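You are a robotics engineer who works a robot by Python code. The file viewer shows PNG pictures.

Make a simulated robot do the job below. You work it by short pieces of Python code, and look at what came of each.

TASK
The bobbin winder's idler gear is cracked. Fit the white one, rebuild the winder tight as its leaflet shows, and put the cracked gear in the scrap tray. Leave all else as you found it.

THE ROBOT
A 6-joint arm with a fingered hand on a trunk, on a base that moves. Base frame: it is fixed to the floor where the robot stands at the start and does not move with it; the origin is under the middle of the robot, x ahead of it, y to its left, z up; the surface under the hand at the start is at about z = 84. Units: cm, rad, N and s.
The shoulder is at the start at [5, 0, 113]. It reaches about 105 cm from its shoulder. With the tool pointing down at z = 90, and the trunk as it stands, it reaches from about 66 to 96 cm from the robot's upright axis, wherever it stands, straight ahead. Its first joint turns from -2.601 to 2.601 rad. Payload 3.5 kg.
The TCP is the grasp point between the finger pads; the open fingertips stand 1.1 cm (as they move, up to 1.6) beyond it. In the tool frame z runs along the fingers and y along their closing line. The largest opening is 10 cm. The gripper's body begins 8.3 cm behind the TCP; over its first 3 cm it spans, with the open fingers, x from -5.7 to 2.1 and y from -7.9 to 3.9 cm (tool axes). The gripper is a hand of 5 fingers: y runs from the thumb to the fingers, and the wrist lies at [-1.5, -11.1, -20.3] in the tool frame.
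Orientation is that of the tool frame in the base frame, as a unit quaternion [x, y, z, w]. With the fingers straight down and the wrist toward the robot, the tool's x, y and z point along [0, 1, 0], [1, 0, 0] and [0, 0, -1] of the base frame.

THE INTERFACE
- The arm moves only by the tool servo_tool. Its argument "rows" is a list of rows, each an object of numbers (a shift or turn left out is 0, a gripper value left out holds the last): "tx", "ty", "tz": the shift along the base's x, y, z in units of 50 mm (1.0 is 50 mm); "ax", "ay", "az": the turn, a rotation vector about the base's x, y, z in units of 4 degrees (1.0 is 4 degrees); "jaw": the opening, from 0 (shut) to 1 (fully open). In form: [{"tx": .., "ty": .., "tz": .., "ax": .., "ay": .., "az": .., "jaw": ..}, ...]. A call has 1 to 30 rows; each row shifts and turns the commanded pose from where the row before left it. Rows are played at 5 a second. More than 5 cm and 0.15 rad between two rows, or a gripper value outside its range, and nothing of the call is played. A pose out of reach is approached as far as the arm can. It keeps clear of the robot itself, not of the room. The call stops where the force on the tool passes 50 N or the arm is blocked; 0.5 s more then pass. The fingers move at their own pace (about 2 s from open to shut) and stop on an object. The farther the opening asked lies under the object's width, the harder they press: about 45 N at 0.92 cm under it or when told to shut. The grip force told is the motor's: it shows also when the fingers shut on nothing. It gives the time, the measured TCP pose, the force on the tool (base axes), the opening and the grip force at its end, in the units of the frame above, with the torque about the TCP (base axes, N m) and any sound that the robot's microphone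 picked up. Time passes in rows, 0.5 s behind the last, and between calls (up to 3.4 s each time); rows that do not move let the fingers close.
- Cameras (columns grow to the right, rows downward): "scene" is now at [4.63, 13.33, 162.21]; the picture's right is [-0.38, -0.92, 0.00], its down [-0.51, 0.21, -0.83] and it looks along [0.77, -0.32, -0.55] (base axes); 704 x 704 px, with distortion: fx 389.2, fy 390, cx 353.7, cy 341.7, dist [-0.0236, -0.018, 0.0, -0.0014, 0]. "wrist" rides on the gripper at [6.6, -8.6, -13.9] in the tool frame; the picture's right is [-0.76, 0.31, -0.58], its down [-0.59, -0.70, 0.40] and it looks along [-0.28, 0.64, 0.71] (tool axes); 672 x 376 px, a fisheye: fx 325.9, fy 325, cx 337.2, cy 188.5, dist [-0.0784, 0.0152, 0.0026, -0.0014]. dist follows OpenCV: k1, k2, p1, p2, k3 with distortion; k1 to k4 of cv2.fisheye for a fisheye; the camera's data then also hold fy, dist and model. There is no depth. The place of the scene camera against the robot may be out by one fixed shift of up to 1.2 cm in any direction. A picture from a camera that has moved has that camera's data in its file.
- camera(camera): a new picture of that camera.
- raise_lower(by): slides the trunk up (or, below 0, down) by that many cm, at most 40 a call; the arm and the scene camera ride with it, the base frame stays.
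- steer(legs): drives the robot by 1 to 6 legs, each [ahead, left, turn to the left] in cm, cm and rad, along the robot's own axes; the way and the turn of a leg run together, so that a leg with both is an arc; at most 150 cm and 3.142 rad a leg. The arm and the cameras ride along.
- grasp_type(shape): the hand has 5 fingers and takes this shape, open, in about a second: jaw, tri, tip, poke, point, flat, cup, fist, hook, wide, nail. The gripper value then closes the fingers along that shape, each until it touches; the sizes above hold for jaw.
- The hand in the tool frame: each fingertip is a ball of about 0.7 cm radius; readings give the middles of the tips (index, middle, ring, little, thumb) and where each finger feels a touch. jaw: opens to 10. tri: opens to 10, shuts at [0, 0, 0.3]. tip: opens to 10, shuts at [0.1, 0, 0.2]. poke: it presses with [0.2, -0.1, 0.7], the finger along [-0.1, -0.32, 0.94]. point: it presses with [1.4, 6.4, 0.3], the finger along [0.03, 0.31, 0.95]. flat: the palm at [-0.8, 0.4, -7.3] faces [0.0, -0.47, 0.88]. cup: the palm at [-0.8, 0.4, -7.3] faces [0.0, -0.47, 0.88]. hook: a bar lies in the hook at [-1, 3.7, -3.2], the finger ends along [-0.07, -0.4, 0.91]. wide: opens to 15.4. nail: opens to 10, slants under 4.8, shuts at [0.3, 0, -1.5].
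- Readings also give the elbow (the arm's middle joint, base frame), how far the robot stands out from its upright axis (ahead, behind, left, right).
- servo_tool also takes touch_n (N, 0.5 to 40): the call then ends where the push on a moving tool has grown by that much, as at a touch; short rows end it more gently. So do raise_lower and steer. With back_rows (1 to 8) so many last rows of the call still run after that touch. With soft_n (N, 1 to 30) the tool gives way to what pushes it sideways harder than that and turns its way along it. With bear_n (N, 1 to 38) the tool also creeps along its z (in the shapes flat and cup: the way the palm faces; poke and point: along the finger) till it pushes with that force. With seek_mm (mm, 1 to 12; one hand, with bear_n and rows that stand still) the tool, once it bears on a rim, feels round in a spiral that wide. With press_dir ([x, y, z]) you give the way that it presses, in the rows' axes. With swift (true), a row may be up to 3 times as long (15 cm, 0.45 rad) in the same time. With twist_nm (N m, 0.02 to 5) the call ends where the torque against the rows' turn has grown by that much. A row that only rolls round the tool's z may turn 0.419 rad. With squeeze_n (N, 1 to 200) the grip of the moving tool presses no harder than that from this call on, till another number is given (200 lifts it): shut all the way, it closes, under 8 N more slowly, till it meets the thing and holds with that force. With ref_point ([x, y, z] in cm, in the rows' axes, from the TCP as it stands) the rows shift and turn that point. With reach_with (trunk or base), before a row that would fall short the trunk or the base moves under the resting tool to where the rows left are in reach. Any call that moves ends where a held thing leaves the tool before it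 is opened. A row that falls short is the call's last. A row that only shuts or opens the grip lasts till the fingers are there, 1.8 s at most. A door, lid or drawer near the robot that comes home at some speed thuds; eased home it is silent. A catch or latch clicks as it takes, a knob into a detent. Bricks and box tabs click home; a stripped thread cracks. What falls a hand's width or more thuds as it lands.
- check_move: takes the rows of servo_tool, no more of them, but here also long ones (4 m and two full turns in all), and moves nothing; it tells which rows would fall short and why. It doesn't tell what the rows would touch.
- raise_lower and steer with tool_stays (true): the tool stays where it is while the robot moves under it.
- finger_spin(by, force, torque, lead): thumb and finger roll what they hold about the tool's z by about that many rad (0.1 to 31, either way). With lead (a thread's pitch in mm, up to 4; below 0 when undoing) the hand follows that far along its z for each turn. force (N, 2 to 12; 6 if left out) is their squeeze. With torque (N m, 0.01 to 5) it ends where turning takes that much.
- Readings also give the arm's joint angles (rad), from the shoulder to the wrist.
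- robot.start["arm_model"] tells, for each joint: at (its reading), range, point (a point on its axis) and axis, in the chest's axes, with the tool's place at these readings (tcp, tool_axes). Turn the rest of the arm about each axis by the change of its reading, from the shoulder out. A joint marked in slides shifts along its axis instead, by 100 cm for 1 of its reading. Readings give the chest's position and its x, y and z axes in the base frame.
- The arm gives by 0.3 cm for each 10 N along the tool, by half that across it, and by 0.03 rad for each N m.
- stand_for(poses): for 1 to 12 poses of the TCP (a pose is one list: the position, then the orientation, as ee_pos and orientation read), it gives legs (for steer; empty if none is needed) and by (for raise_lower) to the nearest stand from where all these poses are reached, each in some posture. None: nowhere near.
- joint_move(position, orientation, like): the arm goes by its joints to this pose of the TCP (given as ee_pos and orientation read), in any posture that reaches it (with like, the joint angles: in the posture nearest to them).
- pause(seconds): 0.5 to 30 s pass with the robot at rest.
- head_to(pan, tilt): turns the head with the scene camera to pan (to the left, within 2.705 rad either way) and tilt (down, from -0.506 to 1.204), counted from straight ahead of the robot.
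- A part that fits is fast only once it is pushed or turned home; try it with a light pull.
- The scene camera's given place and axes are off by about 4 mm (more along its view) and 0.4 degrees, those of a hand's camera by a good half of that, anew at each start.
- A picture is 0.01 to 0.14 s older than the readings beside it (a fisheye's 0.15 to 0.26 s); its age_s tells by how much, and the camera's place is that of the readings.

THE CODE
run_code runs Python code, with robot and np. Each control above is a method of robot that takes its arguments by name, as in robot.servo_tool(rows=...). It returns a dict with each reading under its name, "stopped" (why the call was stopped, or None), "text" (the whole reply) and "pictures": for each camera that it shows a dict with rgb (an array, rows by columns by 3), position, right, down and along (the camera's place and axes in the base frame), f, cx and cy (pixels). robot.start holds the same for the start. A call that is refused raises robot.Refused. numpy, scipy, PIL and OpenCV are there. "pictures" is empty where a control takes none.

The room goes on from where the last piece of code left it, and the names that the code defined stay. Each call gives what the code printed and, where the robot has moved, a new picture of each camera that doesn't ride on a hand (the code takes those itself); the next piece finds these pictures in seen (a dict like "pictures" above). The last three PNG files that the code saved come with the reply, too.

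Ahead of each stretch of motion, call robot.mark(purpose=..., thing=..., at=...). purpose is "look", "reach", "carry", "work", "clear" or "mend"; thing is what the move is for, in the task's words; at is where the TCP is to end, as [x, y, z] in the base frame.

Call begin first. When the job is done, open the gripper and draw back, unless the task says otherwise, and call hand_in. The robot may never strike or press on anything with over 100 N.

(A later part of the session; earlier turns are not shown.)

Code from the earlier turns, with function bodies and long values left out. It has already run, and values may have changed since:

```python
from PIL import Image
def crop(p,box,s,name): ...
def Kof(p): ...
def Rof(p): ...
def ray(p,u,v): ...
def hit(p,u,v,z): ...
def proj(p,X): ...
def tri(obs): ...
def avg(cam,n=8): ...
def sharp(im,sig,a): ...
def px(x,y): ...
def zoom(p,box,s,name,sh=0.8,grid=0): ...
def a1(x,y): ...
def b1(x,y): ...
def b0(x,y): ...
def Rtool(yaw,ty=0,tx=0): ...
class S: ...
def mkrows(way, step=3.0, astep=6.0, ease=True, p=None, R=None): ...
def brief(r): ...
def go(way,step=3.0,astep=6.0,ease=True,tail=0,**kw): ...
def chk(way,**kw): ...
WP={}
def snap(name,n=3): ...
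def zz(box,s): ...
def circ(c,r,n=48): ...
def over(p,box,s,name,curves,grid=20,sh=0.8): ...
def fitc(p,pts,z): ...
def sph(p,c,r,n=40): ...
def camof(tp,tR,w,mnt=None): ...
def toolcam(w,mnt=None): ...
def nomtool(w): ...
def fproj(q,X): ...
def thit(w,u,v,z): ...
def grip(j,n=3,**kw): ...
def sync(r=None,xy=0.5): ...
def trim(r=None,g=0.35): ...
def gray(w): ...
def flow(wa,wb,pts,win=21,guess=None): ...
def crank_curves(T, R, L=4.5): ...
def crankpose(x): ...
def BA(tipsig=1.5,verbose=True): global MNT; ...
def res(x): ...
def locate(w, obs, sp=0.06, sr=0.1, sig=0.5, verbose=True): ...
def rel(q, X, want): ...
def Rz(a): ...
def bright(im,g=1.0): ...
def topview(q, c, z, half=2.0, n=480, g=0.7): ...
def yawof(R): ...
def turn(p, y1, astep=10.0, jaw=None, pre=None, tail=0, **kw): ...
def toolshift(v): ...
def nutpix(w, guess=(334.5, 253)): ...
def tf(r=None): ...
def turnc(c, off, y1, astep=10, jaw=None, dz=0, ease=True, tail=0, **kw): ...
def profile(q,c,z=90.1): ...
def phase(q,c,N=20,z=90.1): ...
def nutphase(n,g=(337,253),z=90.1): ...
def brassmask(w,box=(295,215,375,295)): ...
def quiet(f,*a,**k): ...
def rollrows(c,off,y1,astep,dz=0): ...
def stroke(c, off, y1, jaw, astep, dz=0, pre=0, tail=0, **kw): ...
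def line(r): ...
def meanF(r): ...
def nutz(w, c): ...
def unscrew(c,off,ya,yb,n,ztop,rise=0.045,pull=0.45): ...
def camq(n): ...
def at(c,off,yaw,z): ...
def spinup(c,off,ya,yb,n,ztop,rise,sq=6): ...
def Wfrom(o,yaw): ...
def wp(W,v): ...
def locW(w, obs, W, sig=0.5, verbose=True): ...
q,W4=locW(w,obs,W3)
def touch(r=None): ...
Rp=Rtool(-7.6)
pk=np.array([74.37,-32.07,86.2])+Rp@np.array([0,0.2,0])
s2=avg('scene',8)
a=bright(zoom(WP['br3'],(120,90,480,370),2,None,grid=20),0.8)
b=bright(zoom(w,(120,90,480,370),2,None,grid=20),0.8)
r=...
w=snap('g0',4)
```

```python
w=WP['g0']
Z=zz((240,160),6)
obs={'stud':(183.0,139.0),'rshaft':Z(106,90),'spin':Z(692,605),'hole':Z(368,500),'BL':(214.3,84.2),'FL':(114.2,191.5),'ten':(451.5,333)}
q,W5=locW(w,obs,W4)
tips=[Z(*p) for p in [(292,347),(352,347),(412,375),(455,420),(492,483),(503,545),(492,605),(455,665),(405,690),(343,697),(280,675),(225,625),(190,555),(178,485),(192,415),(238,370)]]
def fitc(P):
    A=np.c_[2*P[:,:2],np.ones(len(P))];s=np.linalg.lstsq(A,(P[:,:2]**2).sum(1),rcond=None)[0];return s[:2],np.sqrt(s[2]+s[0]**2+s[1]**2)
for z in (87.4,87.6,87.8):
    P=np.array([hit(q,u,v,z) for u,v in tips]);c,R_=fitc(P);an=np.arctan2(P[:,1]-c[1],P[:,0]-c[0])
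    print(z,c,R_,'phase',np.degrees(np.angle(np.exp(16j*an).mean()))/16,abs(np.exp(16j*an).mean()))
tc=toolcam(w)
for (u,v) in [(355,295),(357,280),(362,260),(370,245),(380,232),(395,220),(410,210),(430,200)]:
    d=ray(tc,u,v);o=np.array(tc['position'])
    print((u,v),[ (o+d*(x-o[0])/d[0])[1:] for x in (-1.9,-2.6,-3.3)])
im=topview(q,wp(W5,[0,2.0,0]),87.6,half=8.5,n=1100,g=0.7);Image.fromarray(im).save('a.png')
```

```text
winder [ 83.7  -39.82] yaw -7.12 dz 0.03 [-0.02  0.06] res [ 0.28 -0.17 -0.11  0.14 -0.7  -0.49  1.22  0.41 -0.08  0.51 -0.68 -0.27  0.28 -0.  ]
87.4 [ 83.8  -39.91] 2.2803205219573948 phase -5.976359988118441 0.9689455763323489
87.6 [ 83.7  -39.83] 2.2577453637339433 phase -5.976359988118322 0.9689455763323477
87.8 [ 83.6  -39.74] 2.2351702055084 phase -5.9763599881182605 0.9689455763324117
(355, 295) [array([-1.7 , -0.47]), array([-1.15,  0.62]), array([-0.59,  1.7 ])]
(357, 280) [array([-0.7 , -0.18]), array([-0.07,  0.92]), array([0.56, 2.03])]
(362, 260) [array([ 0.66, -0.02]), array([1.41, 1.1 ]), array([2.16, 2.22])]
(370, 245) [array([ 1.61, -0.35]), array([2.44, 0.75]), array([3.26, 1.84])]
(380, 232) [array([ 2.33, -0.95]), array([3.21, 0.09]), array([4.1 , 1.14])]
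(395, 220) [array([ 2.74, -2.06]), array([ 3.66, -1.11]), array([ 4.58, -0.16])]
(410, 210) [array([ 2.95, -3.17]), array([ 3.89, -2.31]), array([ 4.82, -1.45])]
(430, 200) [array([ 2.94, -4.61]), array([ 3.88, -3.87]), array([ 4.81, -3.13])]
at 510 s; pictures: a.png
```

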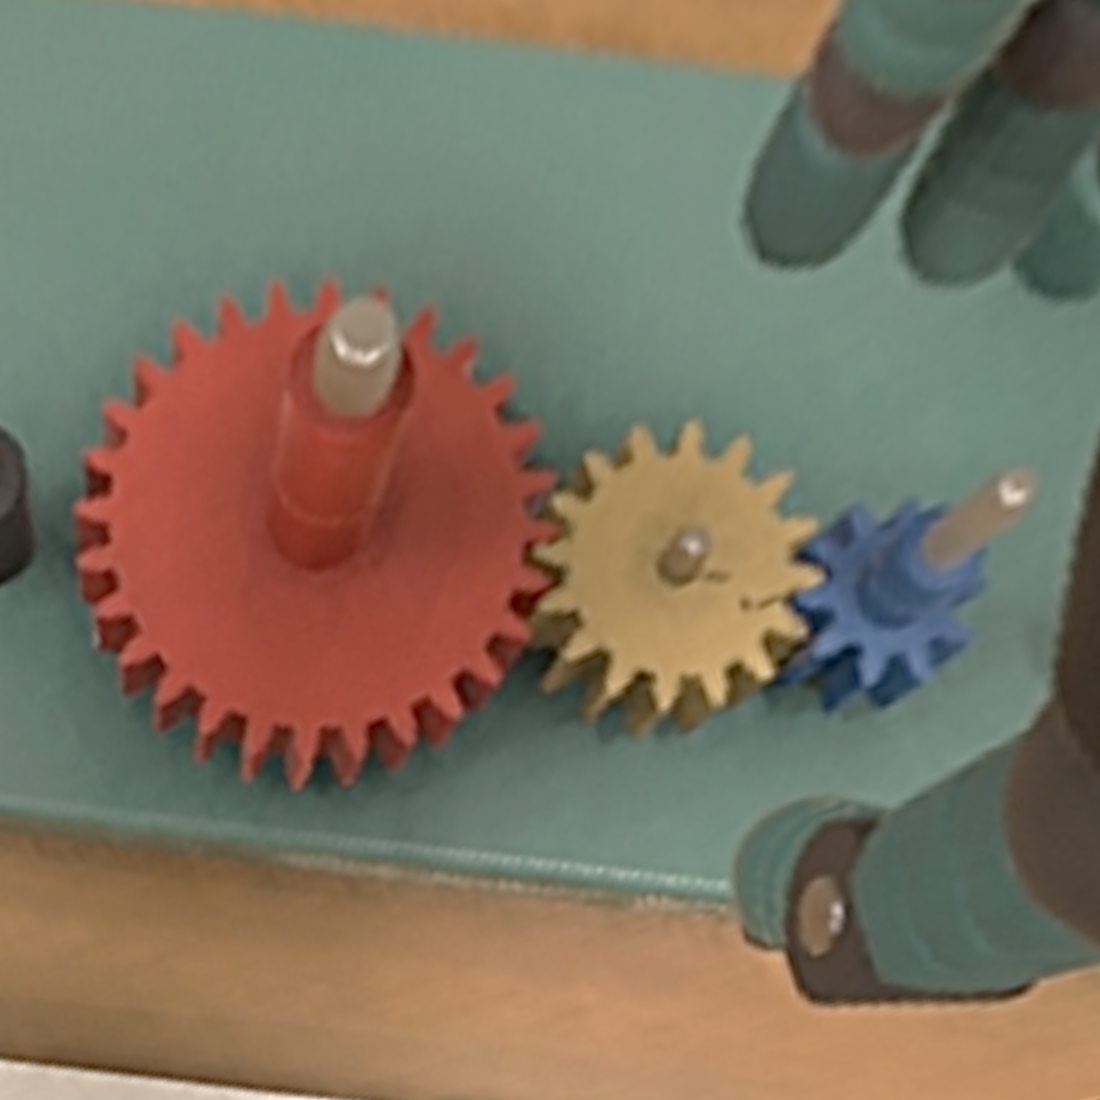

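```python
cI=np.array([83.70,-39.81])
RI=Rtool(-17.25,-12)
gI=np.array([cI[0],cI[1],87.2])-RI@np.array([-0.05,0.03,0.35])
print(gI)
robot.mark(purpose="reach",thing="cracked idler gear",at=gI.tolist())
r=go([(gI+[-0.4,0.1,3.8],RI,None),(gI+[0,0,2.6],RI,None),(gI+[0,0,1.7],RI,None)],step=2.0,astep=4.5)
r=go([(gI,RI,None)],step=0.45,ease=False,tail=2,touch_n=2.0)
print(r['fingertips'])
w=snap('g1',4)
Image.fromarray(bright(zoom(w,(160,100,460,376),4,None,grid=20),0.7)).save('a.png')
```

```text
[ 83.71 -39.68  87.53]
t 511.2 pos [83.77, -39.58, 89.08] d [ 0.06  0.1  -0.15] drot [-0.05  0.11  0.31] F [0.4, 0.0, -0.1] T [-0.02, 0.03, 0.01] gap 5.68 gf 0.0 stop None
   > joints allow a turn about the tool's z of: [1.745, -1.571]
t 512.6 pos [83.78, -39.7, 87.41] d [ 0.07 -0.02 -0.12] drot [-0.05  0.11  0.31] F [0.2, 0.0, -0.7] T [0.0, 0.02, -0.02] gap 5.68 gf 0.1 stop None
   > mean force: [0.14, -0.17, -0.35]
   > joints allow a turn about the tool's z of: [1.571, -1.571]
[[0.91, 3.64, 0.4], [-0.95, 3.55, 0.43], [-2.34, -1.59, -4.02], [-3.31, -1.66, -4.91], [0.03, -3.7, 0.3]]
at 513 s; pictures: scene, a.png
```

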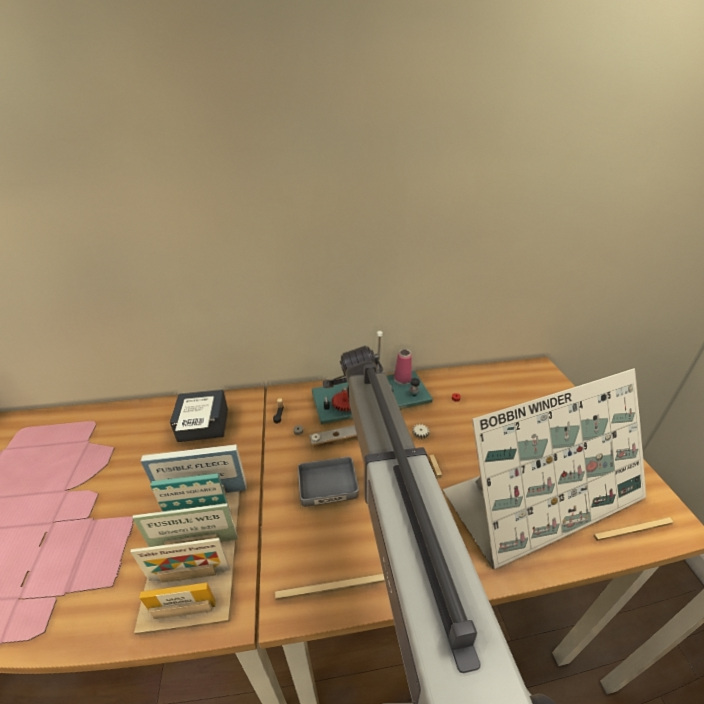

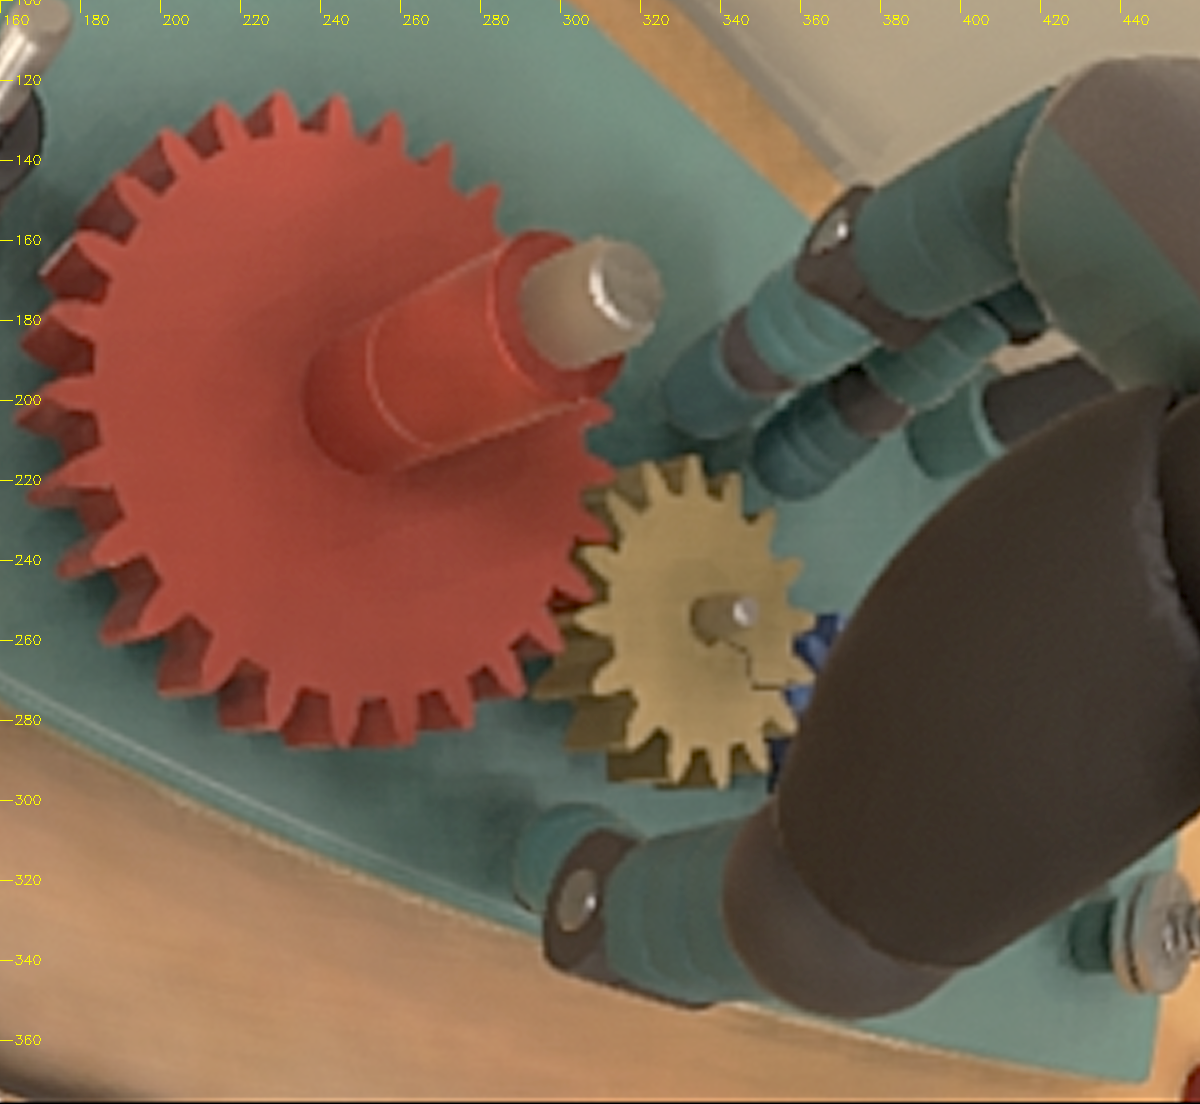

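```python
r=grip(0.0,n=2,squeeze_n=7)
w=snap('g2',3);w['free']=False
a=bright(zoom(w,(240,160,420,340),4,None,grid=20),0.7)
t=touch(r)
ok=r['finger_gap']>3.0 and np.linalg.norm(meanF(r))<4
if ok:
    robot.mark(purpose="carry",thing="cracked idler gear",at=(gI+[0,0,3.3]).tolist())
    r=go([(gI+[0,0,3.3],None,None)],step=0.5,tail=2,touch_n=4)
    w=snap('g3',4)
    b=bright(zoom(w,(240,160,420,340),4,None,grid=20),0.7)
    a=np.hstack([a,b])
Image.fromarray(a).save('a.png')
```

```text
t 514.9 pos [83.8, -39.73, 87.4] d [ 0.09 -0.05 -0.13] drot [-0.05  0.11  0.31] F [0.9, -0.5, 0.0] T [-0.01, -0.06, 0.0] gap 3.63 gf 7.0 stop None
   > mean force: [0.69, -0.66, -0.09]
   > touch: [[0.56, 2.15, 0.39], [-0.67, 1.95, 0.29], -, -, [0.12, -2.33, 0.35]]
   > joints allow a turn about the tool's z of: [1.571, -1.571]
[[0.94, 2.53, 0.42], [-0.87, 2.3, 0.46], [-2.36, -1.95, -5.05], [-3.14, -1.82, -5.94], [-0.03, -2.79, 0.32]]
t 517.3 pos [83.8, -39.58, 90.86] d [0.09 0.1  0.03] drot [-0.05  0.11  0.31] F [0.4, -0.7, 0.1] T [-0.02, 0.0, 0.01] gap 3.6 gf 7.1 stop None
   > mean force: [-0.18, 0.18, 0.14]
   > touch: [[0.55, 2.17, 0.35], [-0.68, 1.92, 0.25], -, -, [0.12, -2.3, 0.36]]
   > joints allow a turn about the tool's z of: [1.745, -1.571]
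at 517 s; pictures: scene, a.png
```

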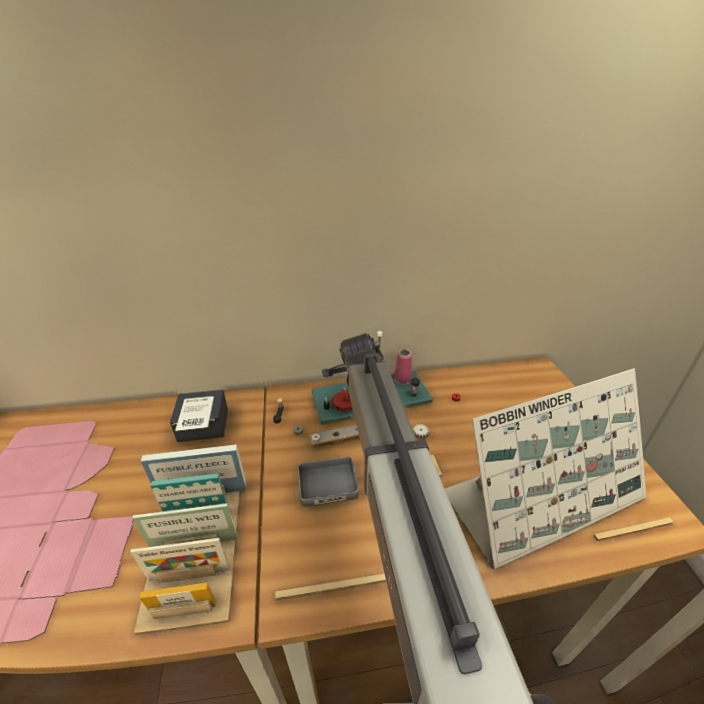

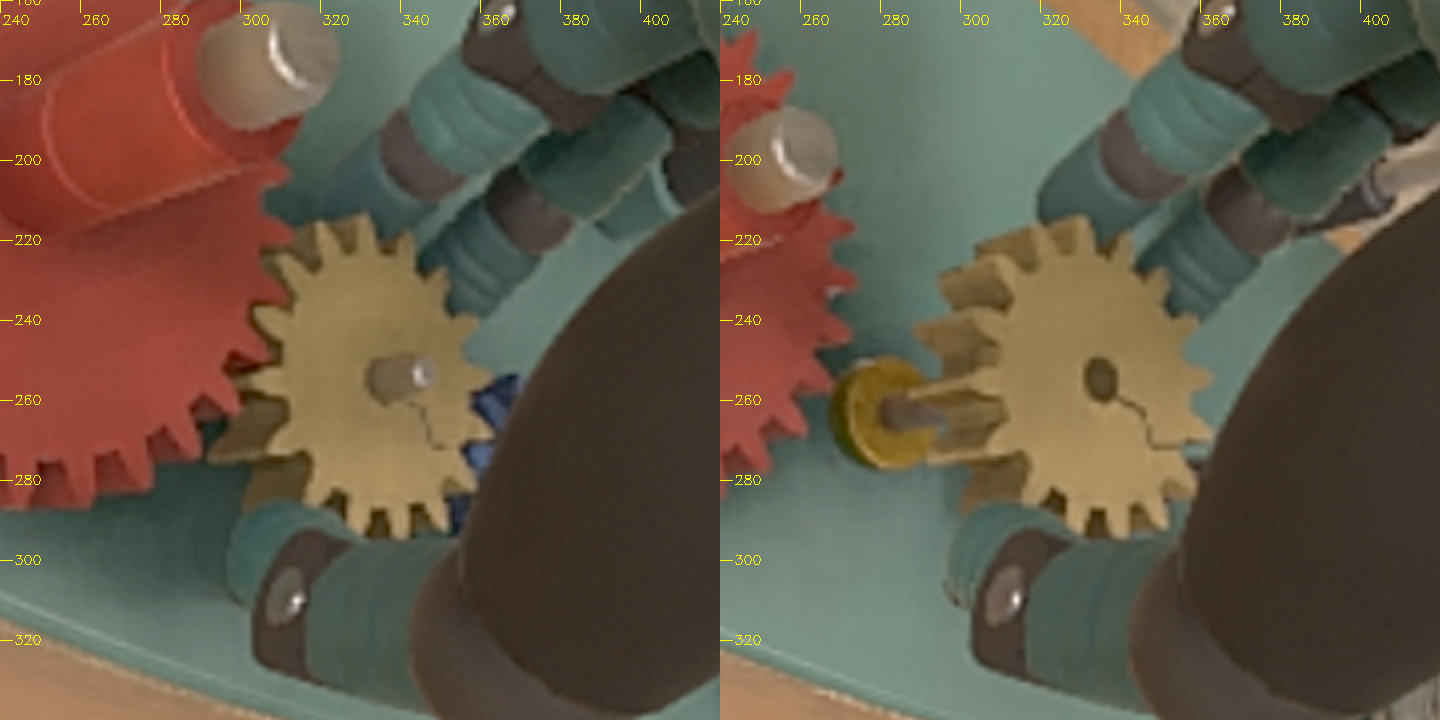

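```python
RT=Rtool(-68,-12)
pT=np.array([62.6,-21.6,90.5])
way=[(np.array([79.5,-39.0,91.6]),Rtool(-20,-12),None),(np.array([69.0,-28.0,92.0]),Rtool(-52,-12),None),(pT,RT,None)]
chk(way+[(pT+[0,0,-5],RT,None)],step=3.0)
# tray rim as seen by the hand camera earlier
q=camq('br4')
for p in [(11,207),(50,258),(100,311),(150,350),(190,373)]: print(hit(q,*p,87.2))
print(proj(s2,np.array([[68.1,-16,87.2],[65.3,-28.2,87.2],[56.2,-26.2,87.2],[59.2,-14.2,87.2]])))
# scene-camera bias from parts located by the hand camera
for nm,uv,X in (('bobbin',(298.0,429.3),(81.0,-19.62,85.2)),('nutL',(326.3,436.3),(75.23,-25.62,85.4)),('nutR',(374.6,427.0),(73.5,-38.52,85.4))):
    print(nm,hit(s2,*uv,X[2])-np.array(X))
print('white',hit(s2,420.5,429.3,85.4))
```

```text
every row is in reach
fingertips at the last pose, as now bent (base frame): [[64.3, -23.5, 84.9], [62.6, -24.1, 85.3], [60.9, -20.3, 91.4], [60.3, -20.7, 92.3], [61.5, -19.0, 85.2]]
[ 68.2  -16.59  87.2 ]
[ 67.59 -19.7   87.2 ]
[ 66.92 -22.72  87.2 ]
[ 66.47 -25.22  87.2 ]
[ 66.25 -27.08  87.2 ]
[[298.9  463.92]
 [351.04 457.02]
 [358.06 489.96]
 [302.07 497.06]]
bobbin [-0.14  0.43  0.  ]
nutL [0.22 0.3  0.  ]
nutR [0.14 0.12 0.  ]
white [ 68.18 -49.37  85.4 ]
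at 517 s; pictures: scene
```

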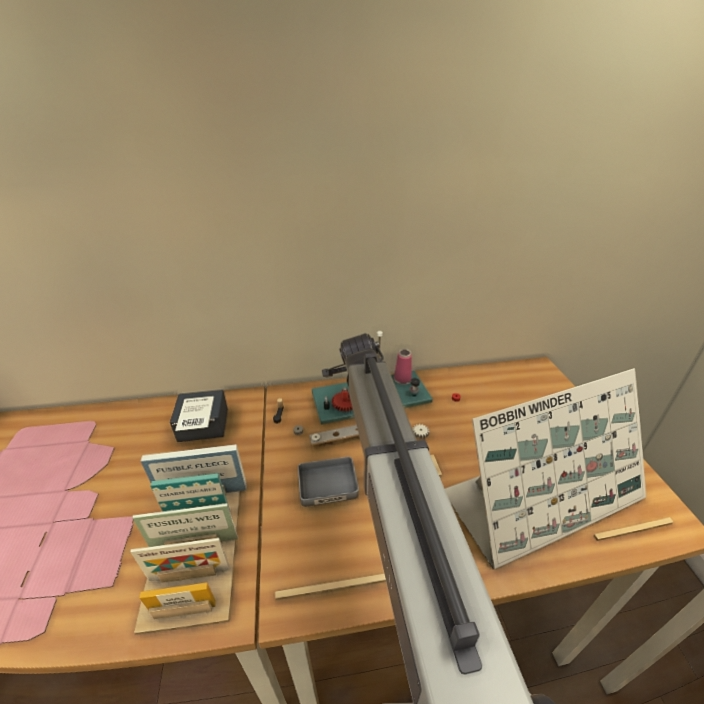

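```python
RT=Rtool(-76,-12)
pT=np.array([62.3,-21.3,89.3])
robot.mark(purpose="carry",thing="cracked idler gear",at=[62.3,-21.3,85.7])
way=[(np.array([79.5,-39.0,91.6]),Rtool(-21,-12),None),(np.array([67.5,-26.5,92.0]),Rtool(-60,-12),None),(pT+[0.4,-0.4,1.5],Rtool(-74,-12),None),(pT,RT,None)]
r=go(way,step=3.0,tail=2)
w=snap('g4',3)
Image.fromarray(bright(zoom(w,(0,0,672,376),2,None,grid=50),0.8)).save('a.png')
```

```text
t 520.4 pos [62.19, -21.22, 89.23] d [-0.11  0.08 -0.07] drot [-0.16  0.12 -0.01] F [-0.3, 0.5, -0.8] T [-0.01, -0.03, 0.0] gap 3.6 gf 7.0 stop None
   > mean force: [0.09, 0.12, -0.35]
   > touch: [[0.57, 1.97, 0.39], [-0.75, 1.84, 0.33], -, -, [0.05, -2.31, 0.26]]
   > joints allow a turn about the tool's z of: [0.698, -2.269]
at 520 s; pictures: scene, a.png
```

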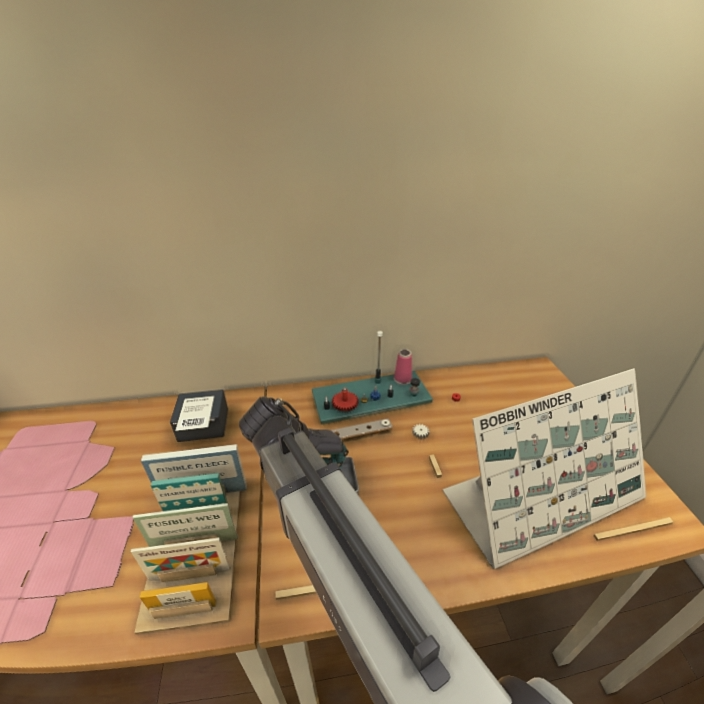

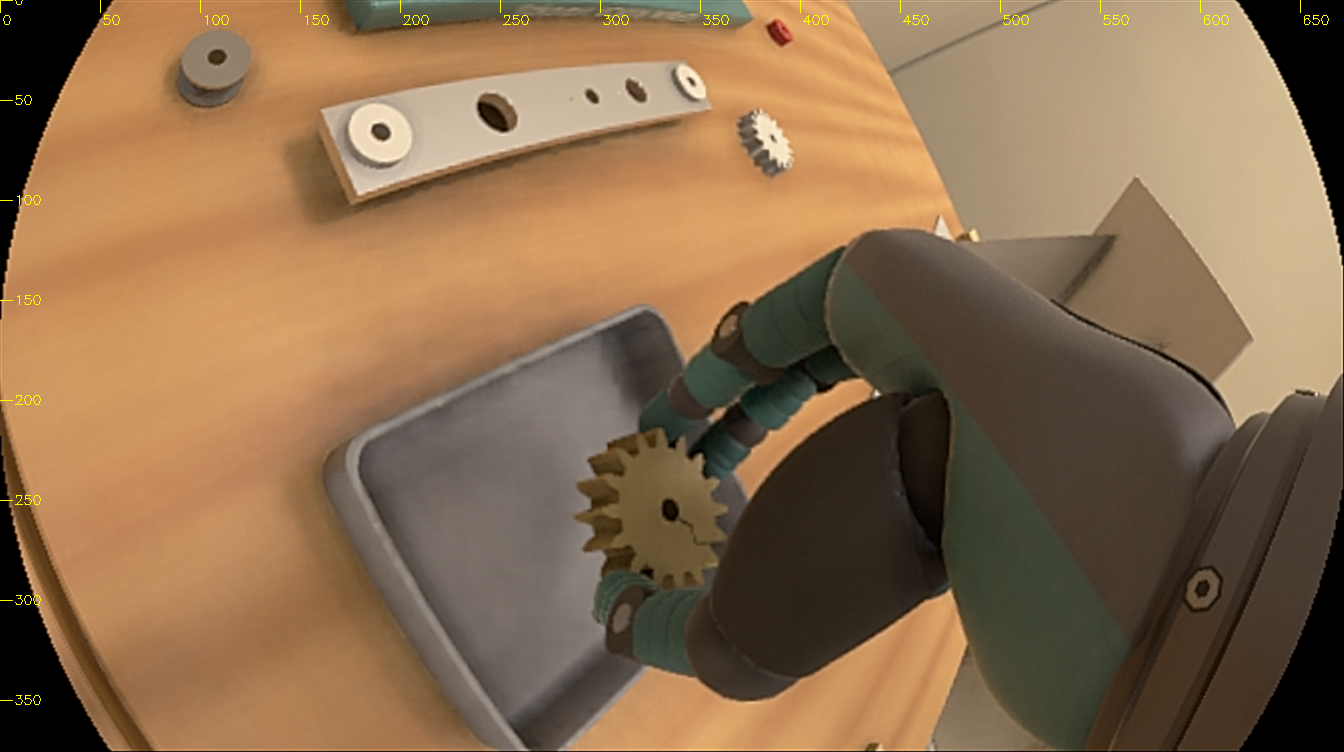

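```python
s3=avg('scene',8)
q=camq('g4')
print([hit(q,*p,87.2) for p in [(171,219),(324,150),(262,376)]])
print('white by wrist',[hit(q,386.5,69.3,z) for z in (85.2,85.4,85.6)])
r=go([(pT+[0,0,-2.6],None,None)],step=1.0,ease=False,touch_n=2.0)
if not r['stopped']:
    r=go([(pT+[0,0,-3.9],None,None)],step=0.25,ease=False,tail=1,touch_n=1.5)
w=snap('g5',2);w['free']=False
Image.fromarray(bright(zoom(w,(0,0,672,376),2,None,grid=50),0.8)).save('a.png')
zoom(s3,(290,320,480,490),6,'b.png',grid=10)
```

```text
[array([ 68.72, -16.14,  87.2 ]), array([ 66.16, -27.7 ,  87.2 ]), array([ 60.08, -14.1 ,  87.2 ])]
white by wrist [array([ 68.26, -49.26,  85.2 ]), array([ 68.27, -48.78,  85.4 ]), array([ 68.28, -48.3 ,  85.6 ])]
t 521.9 pos [62.28, -21.2, 86.63] d [-0.02  0.1  -0.07] drot [-0.14  0.13  0.22] F [0.3, -0.2, -0.1] T [-0.04, -0.01, 0.01] gap 3.6 gf 6.9 stop None
   > touch: [[0.61, 1.97, 0.45], [-0.61, 1.79, 0.29], -, -, [0.01, -2.3, 0.28]]
   > joints allow a turn about the tool's z of: [0.698, -2.443]
t 523.7 pos [62.39, -21.19, 85.81] d [0.09 0.11 0.41] drot [-0.25  0.11  0.23] F [0.4, 0.4, 0.4] T [0.01, -0.01, 0.0] gap 3.62 gf 6.8 stop stopped in row 6: the force on the tool changed by as much as was asked; the commanded pose now lies on the row's line, as far along as the tool got
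   > touch: [[0.64, 2.13, 0.59], [-0.57, 1.95, 0.32], -, -, [0.12, -2.47, 0.27]]
   > joints allow a turn about the tool's z of: [0.698, -2.443]
   > stopped in row 6: the force on the tool changed by as much as was asked; the commanded pose now lies on the row's line, as far along as the tool got
at 524 s; pictures: scene, a.png, b.png
```

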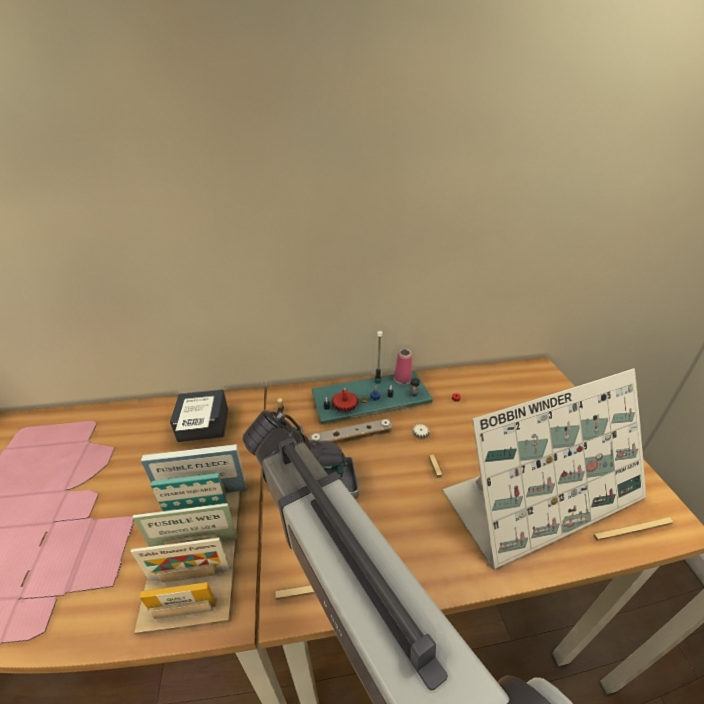

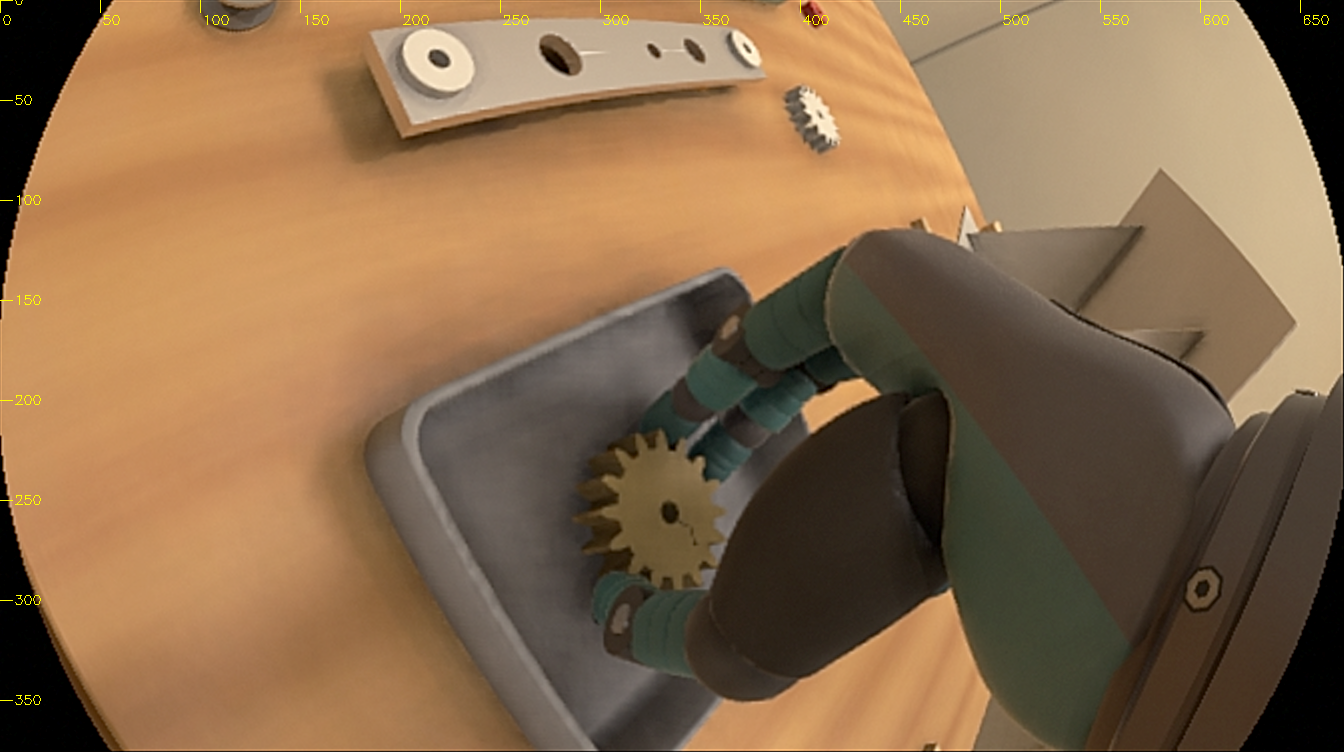

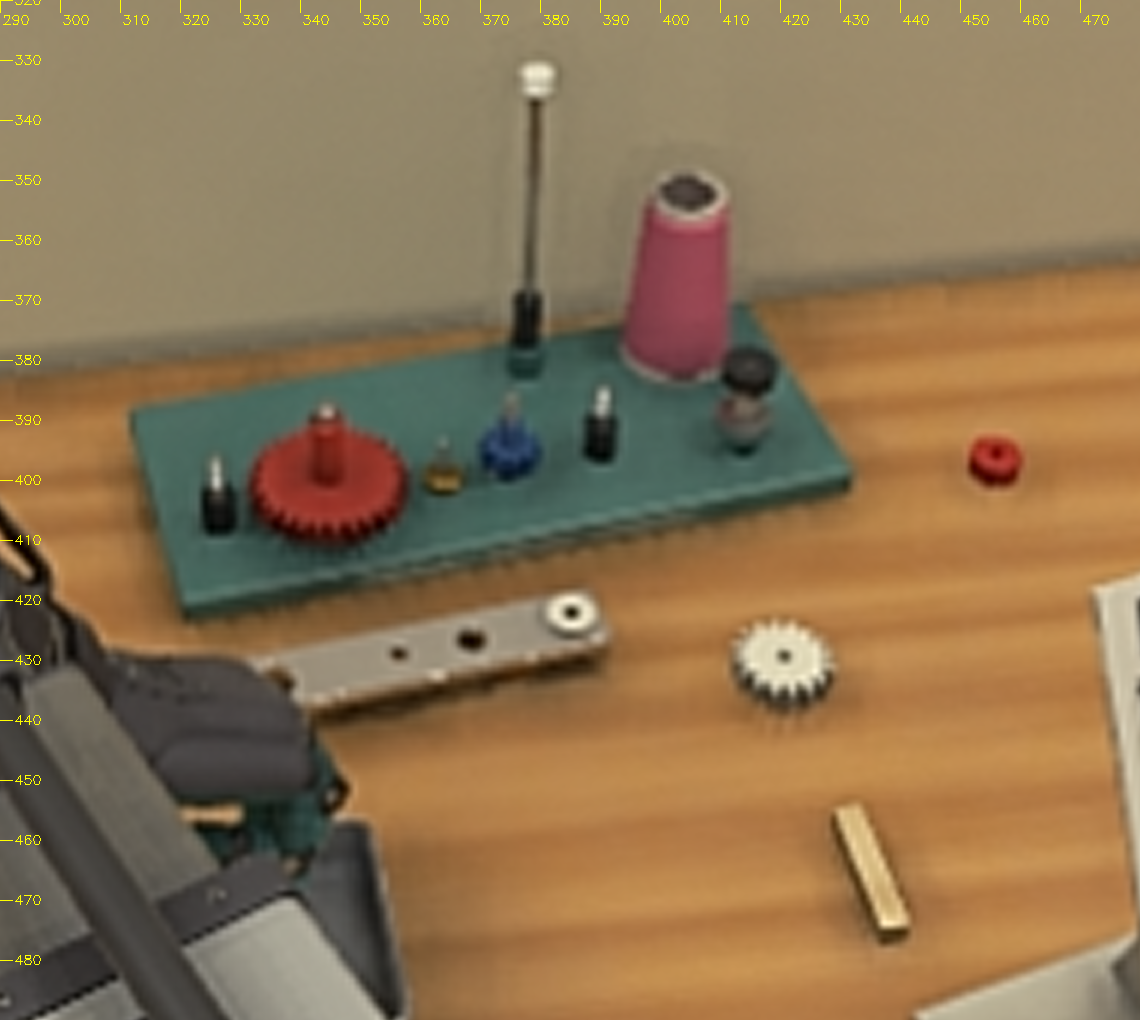

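```python
S.p=np.array([62.3,-21.3,85.8])
robot.mark(purpose="clear",thing="cracked idler gear",at=[62.4,-21.8,90.5])
r=robot.servo_tool(rows=[dict(tz=0.02),dict(jaw=0.56)]);S.p=S.p+[0,0,0.1];S.jaw=0.56;S.last=r;brief(r)
r=go([(np.array([62.3,-21.5,90.0]),None,None)],step=2.0,ease=False)
w=snap('g6',1)
robot.mark(purpose="reach",thing="white idler gear",at=[68.2,-49.3,85.5])
RW=Rtool(-70,-5)
r=go([(np.array([63.3,-26.0,91.5]),Rtool(-75,-10),None),(np.array([67.3,-45.0,91.0]),RW,0.60),(np.array([68.1,-49.0,88.8]),RW,None)],step=3.5,tail=3)
w=snap('w0',4)
Image.fromarray(bright(zoom(WP['g6'],(100,100,500,376),2,None,grid=50),0.8)).save('b.png')
Image.fromarray(bright(zoom(w,(200,160,420,360),5,None,grid=10),1.0)).save('a.png')
```

```text
t 525.5 pos [62.32, -21.38, 85.98] d [ 0.02 -0.08  0.08] drot [-0.14  0.13  0.22] F [0.4, -1.1, 0.8] T [0.02, 0.01, -0.04] gap 5.54 gf 0.0 stop None
   > joints allow a turn about the tool's z of: [0.698, -2.443]
t 526.6 pos [62.16, -21.4, 89.85] d [-0.14  0.1  -0.15] drot [-0.14  0.13  0.22] F [-1.1, 0.8, 0.8] T [0.0, 0.01, -0.01] gap 5.54 gf 0.1 stop None
   > joints allow a turn about the tool's z of: [0.524, -1.047]
t 529.3 pos [68.21, -49.04, 88.77] d [ 0.11 -0.04 -0.03] drot [ 0.29  0.06 -0.07] F [0.2, -0.5, -0.1] T [-0.03, 0.0, 0.0] gap 5.91 gf 0.1 stop None
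   > mean force: [0.12, -0.12, -0.12]
   > joints allow a turn about the tool's z of: [1.396, -2.967]
at 529 s; pictures: scene, b.png, a.png
```

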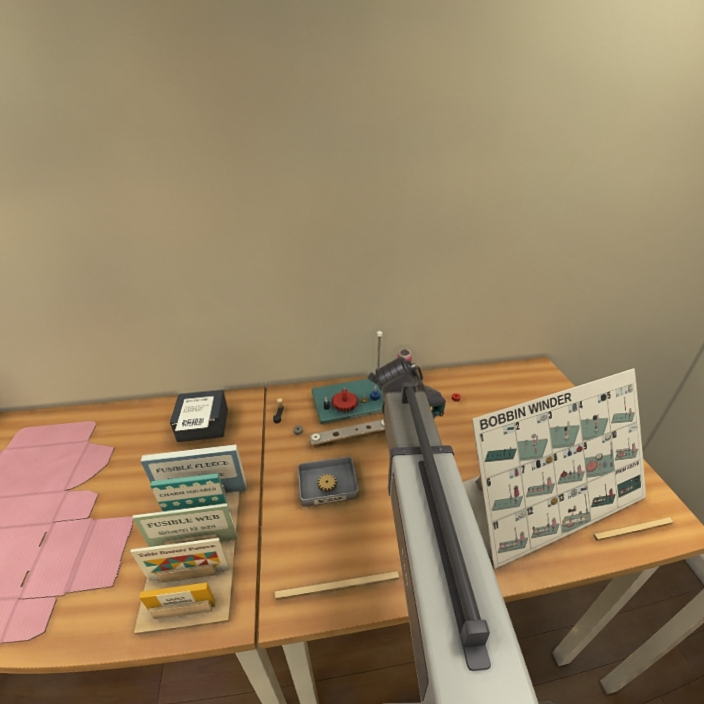

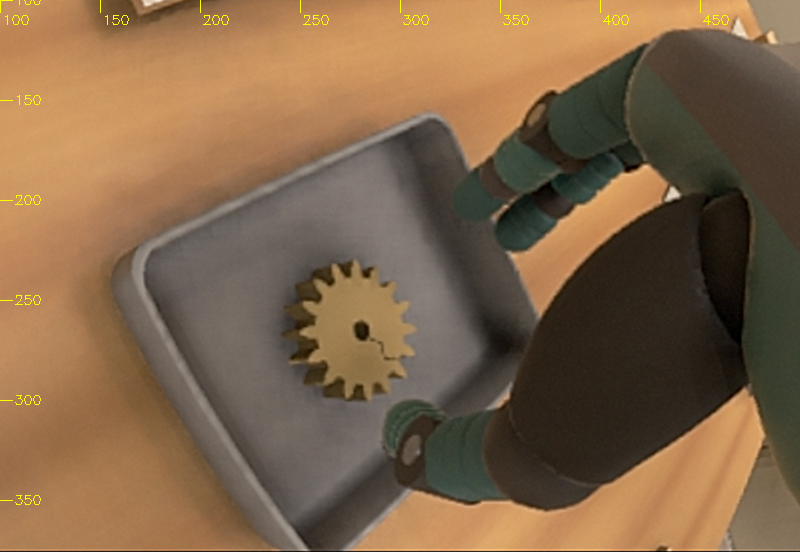

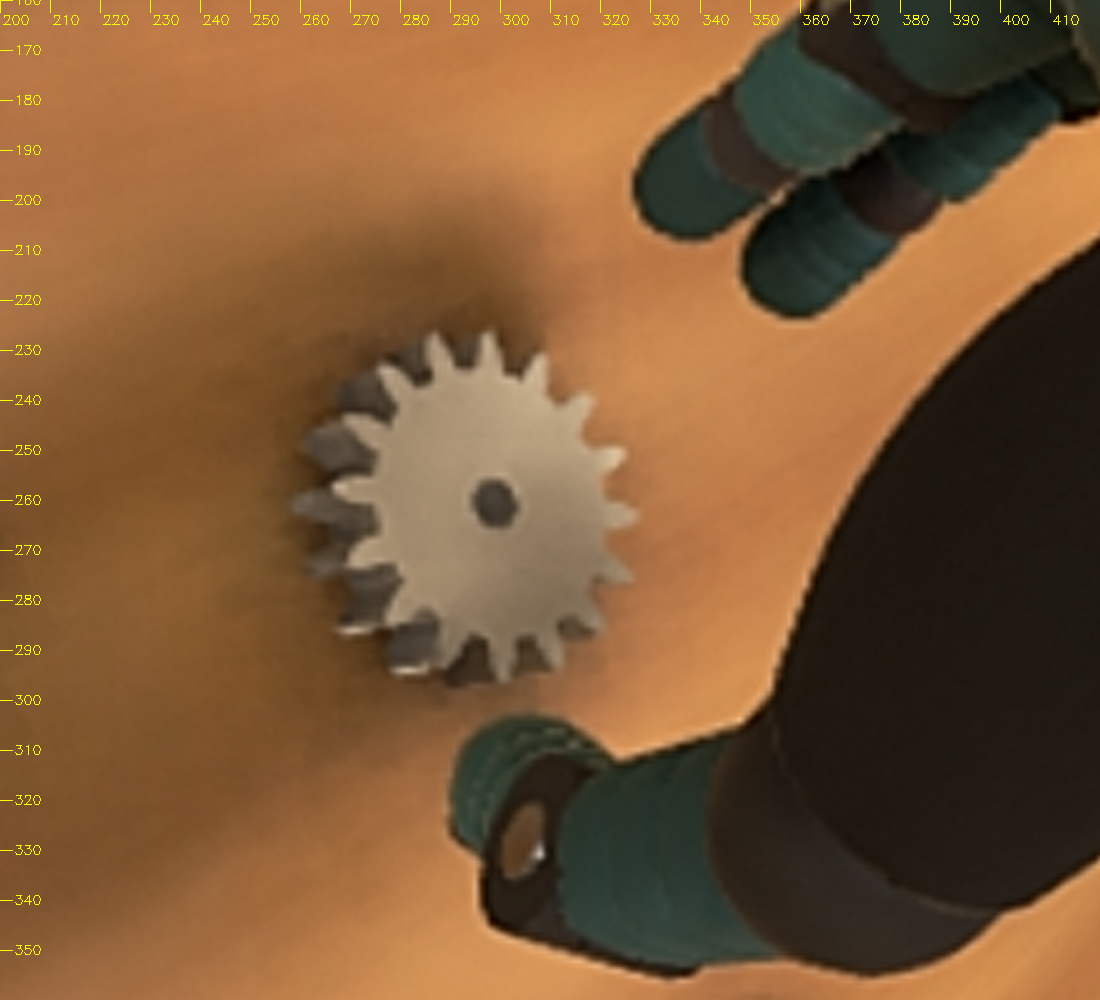

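```python
Z=zz((200,160),5)
q=camq('w0')
tips=[Z(*p) for p in [(434,330),(488,329),(544,353),(592,395),(626,451),(637,517),(633,580),(603,631),(559,671),(502,682),(441,668),(387,626),(348,562),(333,489),(343,417),(380,365)]]
def gearfit(q,tips,z,n=16):
    P=np.array([hit(q,u,v,z) for u,v in tips]);c,R_=fitc(P);an=np.arctan2(P[:,1]-c[1],P[:,0]-c[0]);m=np.exp(n*1j*an).mean()
    return c,R_,np.degrees(np.angle(m))/n,abs(m)
for z in (85.1,85.3,85.5): print(z,gearfit(q,tips,z),hit(q,*Z(494,503),z))
print(tri([(q,*Z(494,503)),(camq('g4'),386.5,69.3),(camq('g5'),410.3,57.5)]))
print('bottom tips',[np.linalg.norm((hit(q,*Z(*p),z)[:2]-gearfit(q,tips,85.3)[0])) for z in (84.0,84.1,84.2,84.3) for p in [(293,505),(306,570),(338,632)]])
# phases of the red and blue gears after the idler was drawn
Image.fromarray(np.hstack([topview(camq('g3'),wp(W5,[0,2,0]),87.42,half=6,n=700,g=0.7),topview(camq('g0'),wp(W5,[0,2,0]),87.42,half=6,n=700,g=0.7)])).save('a.png')
```

```text
85.1 (array([ 68.14, -49.39]), np.float64(2.2801523577149316), np.float64(3.7150161013861163), np.float64(0.9837917770177601)) [ 68.14 -49.39  85.1 ]
85.3 (array([ 68.19, -49.26]), np.float64(2.2527302911282896), np.float64(3.715016101386179), np.float64(0.9837917770180391)) [ 68.2  -49.26  85.3 ]
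85.5 (array([ 68.25, -49.13]), np.float64(2.22530822454294), np.float64(3.715016101386214), np.float64(0.9837917770180212)) [ 68.25 -49.13  85.5 ]
(array([ 68.28, -49.22,  85.3 ]), [array([-1.1 , -0.73]), array([ 0.44, -0.42]), array([0.08, 0.81])])
bottom tips [np.float64(2.124703169875366), np.float64(2.123027184248305), np.float64(2.197893369430343), np.float64(2.1745091965674965), np.float64(2.1760793972141914), np.float64(2.243928142129544), np.float64(2.224508173121389), np.float64(2.229138968182683), np.float64(2.2903276279028058), np.float64(2.274687376115684), np.float64(2.282205383949616), np.float64(2.337070104140587)]
at 529 s; pictures: a.png
```

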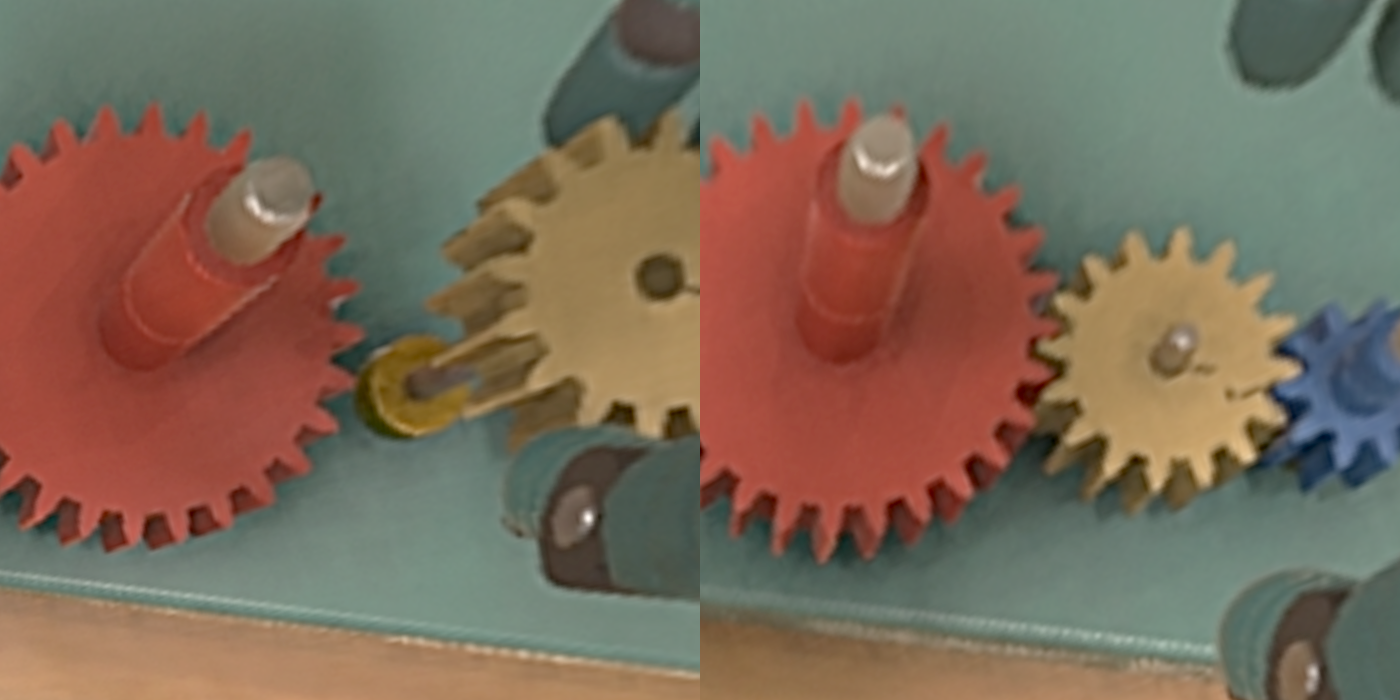

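```python
cW=np.array([68.2,-49.26])
RW=Rtool(-75.0,-5)
gW=np.array([cW[0],cW[1],85.1])-RW@np.array([-0.03,-0.02,0.35])
gW[:2]-=np.array([0.07,-0.02])
print(gW)
robot.mark(purpose="reach",thing="white idler gear",at=gW.tolist())
r=go([(gW+[0,0,1.9],RW,None),(gW+[0,0,0.7],RW,None)],step=1.2,ease=False,touch_n=3)
r=go([(gW+[0,0,-0.1],RW,None)],step=0.2,ease=False,tail=2,touch_n=1.5)
print(r['fingertips'])
w=snap('w1',3)
q=camq('w1')
Image.fromarray(over(q,(240,160,420,340),5,None,[circ([cW[0],cW[1],85.3],2.25),np.array([[cW[0],cW[1],85.3]])])).save('a.png')
```

```text
[ 68.19 -49.24  85.45]
t 530.9 pos [68.21, -49.12, 86.07] d [ 0.02  0.12 -0.08] drot [0.2  0.   0.07] F [0.3, 0.5, -0.1] T [0.0, 0.04, -0.01] gap 5.91 gf 0.0 stop None
   > joints allow a turn about the tool's z of: [1.396, -3.142]
t 532.2 pos [68.29, -49.32, 85.2] d [ 0.1  -0.08 -0.15] drot [0.2  0.   0.07] F [-0.3, 0.4, -0.3] T [-0.03, -0.01, -0.03] gap 5.91 gf 0.0 stop None
   > mean force: [-0.25, -0.26, -0.2]
   > joints allow a turn about the tool's z of: [1.396, -3.142]
[[0.78, 3.69, 0.3], [-0.78, 3.68, 0.46], [-2.4, -1.65, -4.08], [-3.32, -1.6, -4.88], [-0.08, -3.81, 0.31]]
at 532 s; pictures: scene, a.png
```

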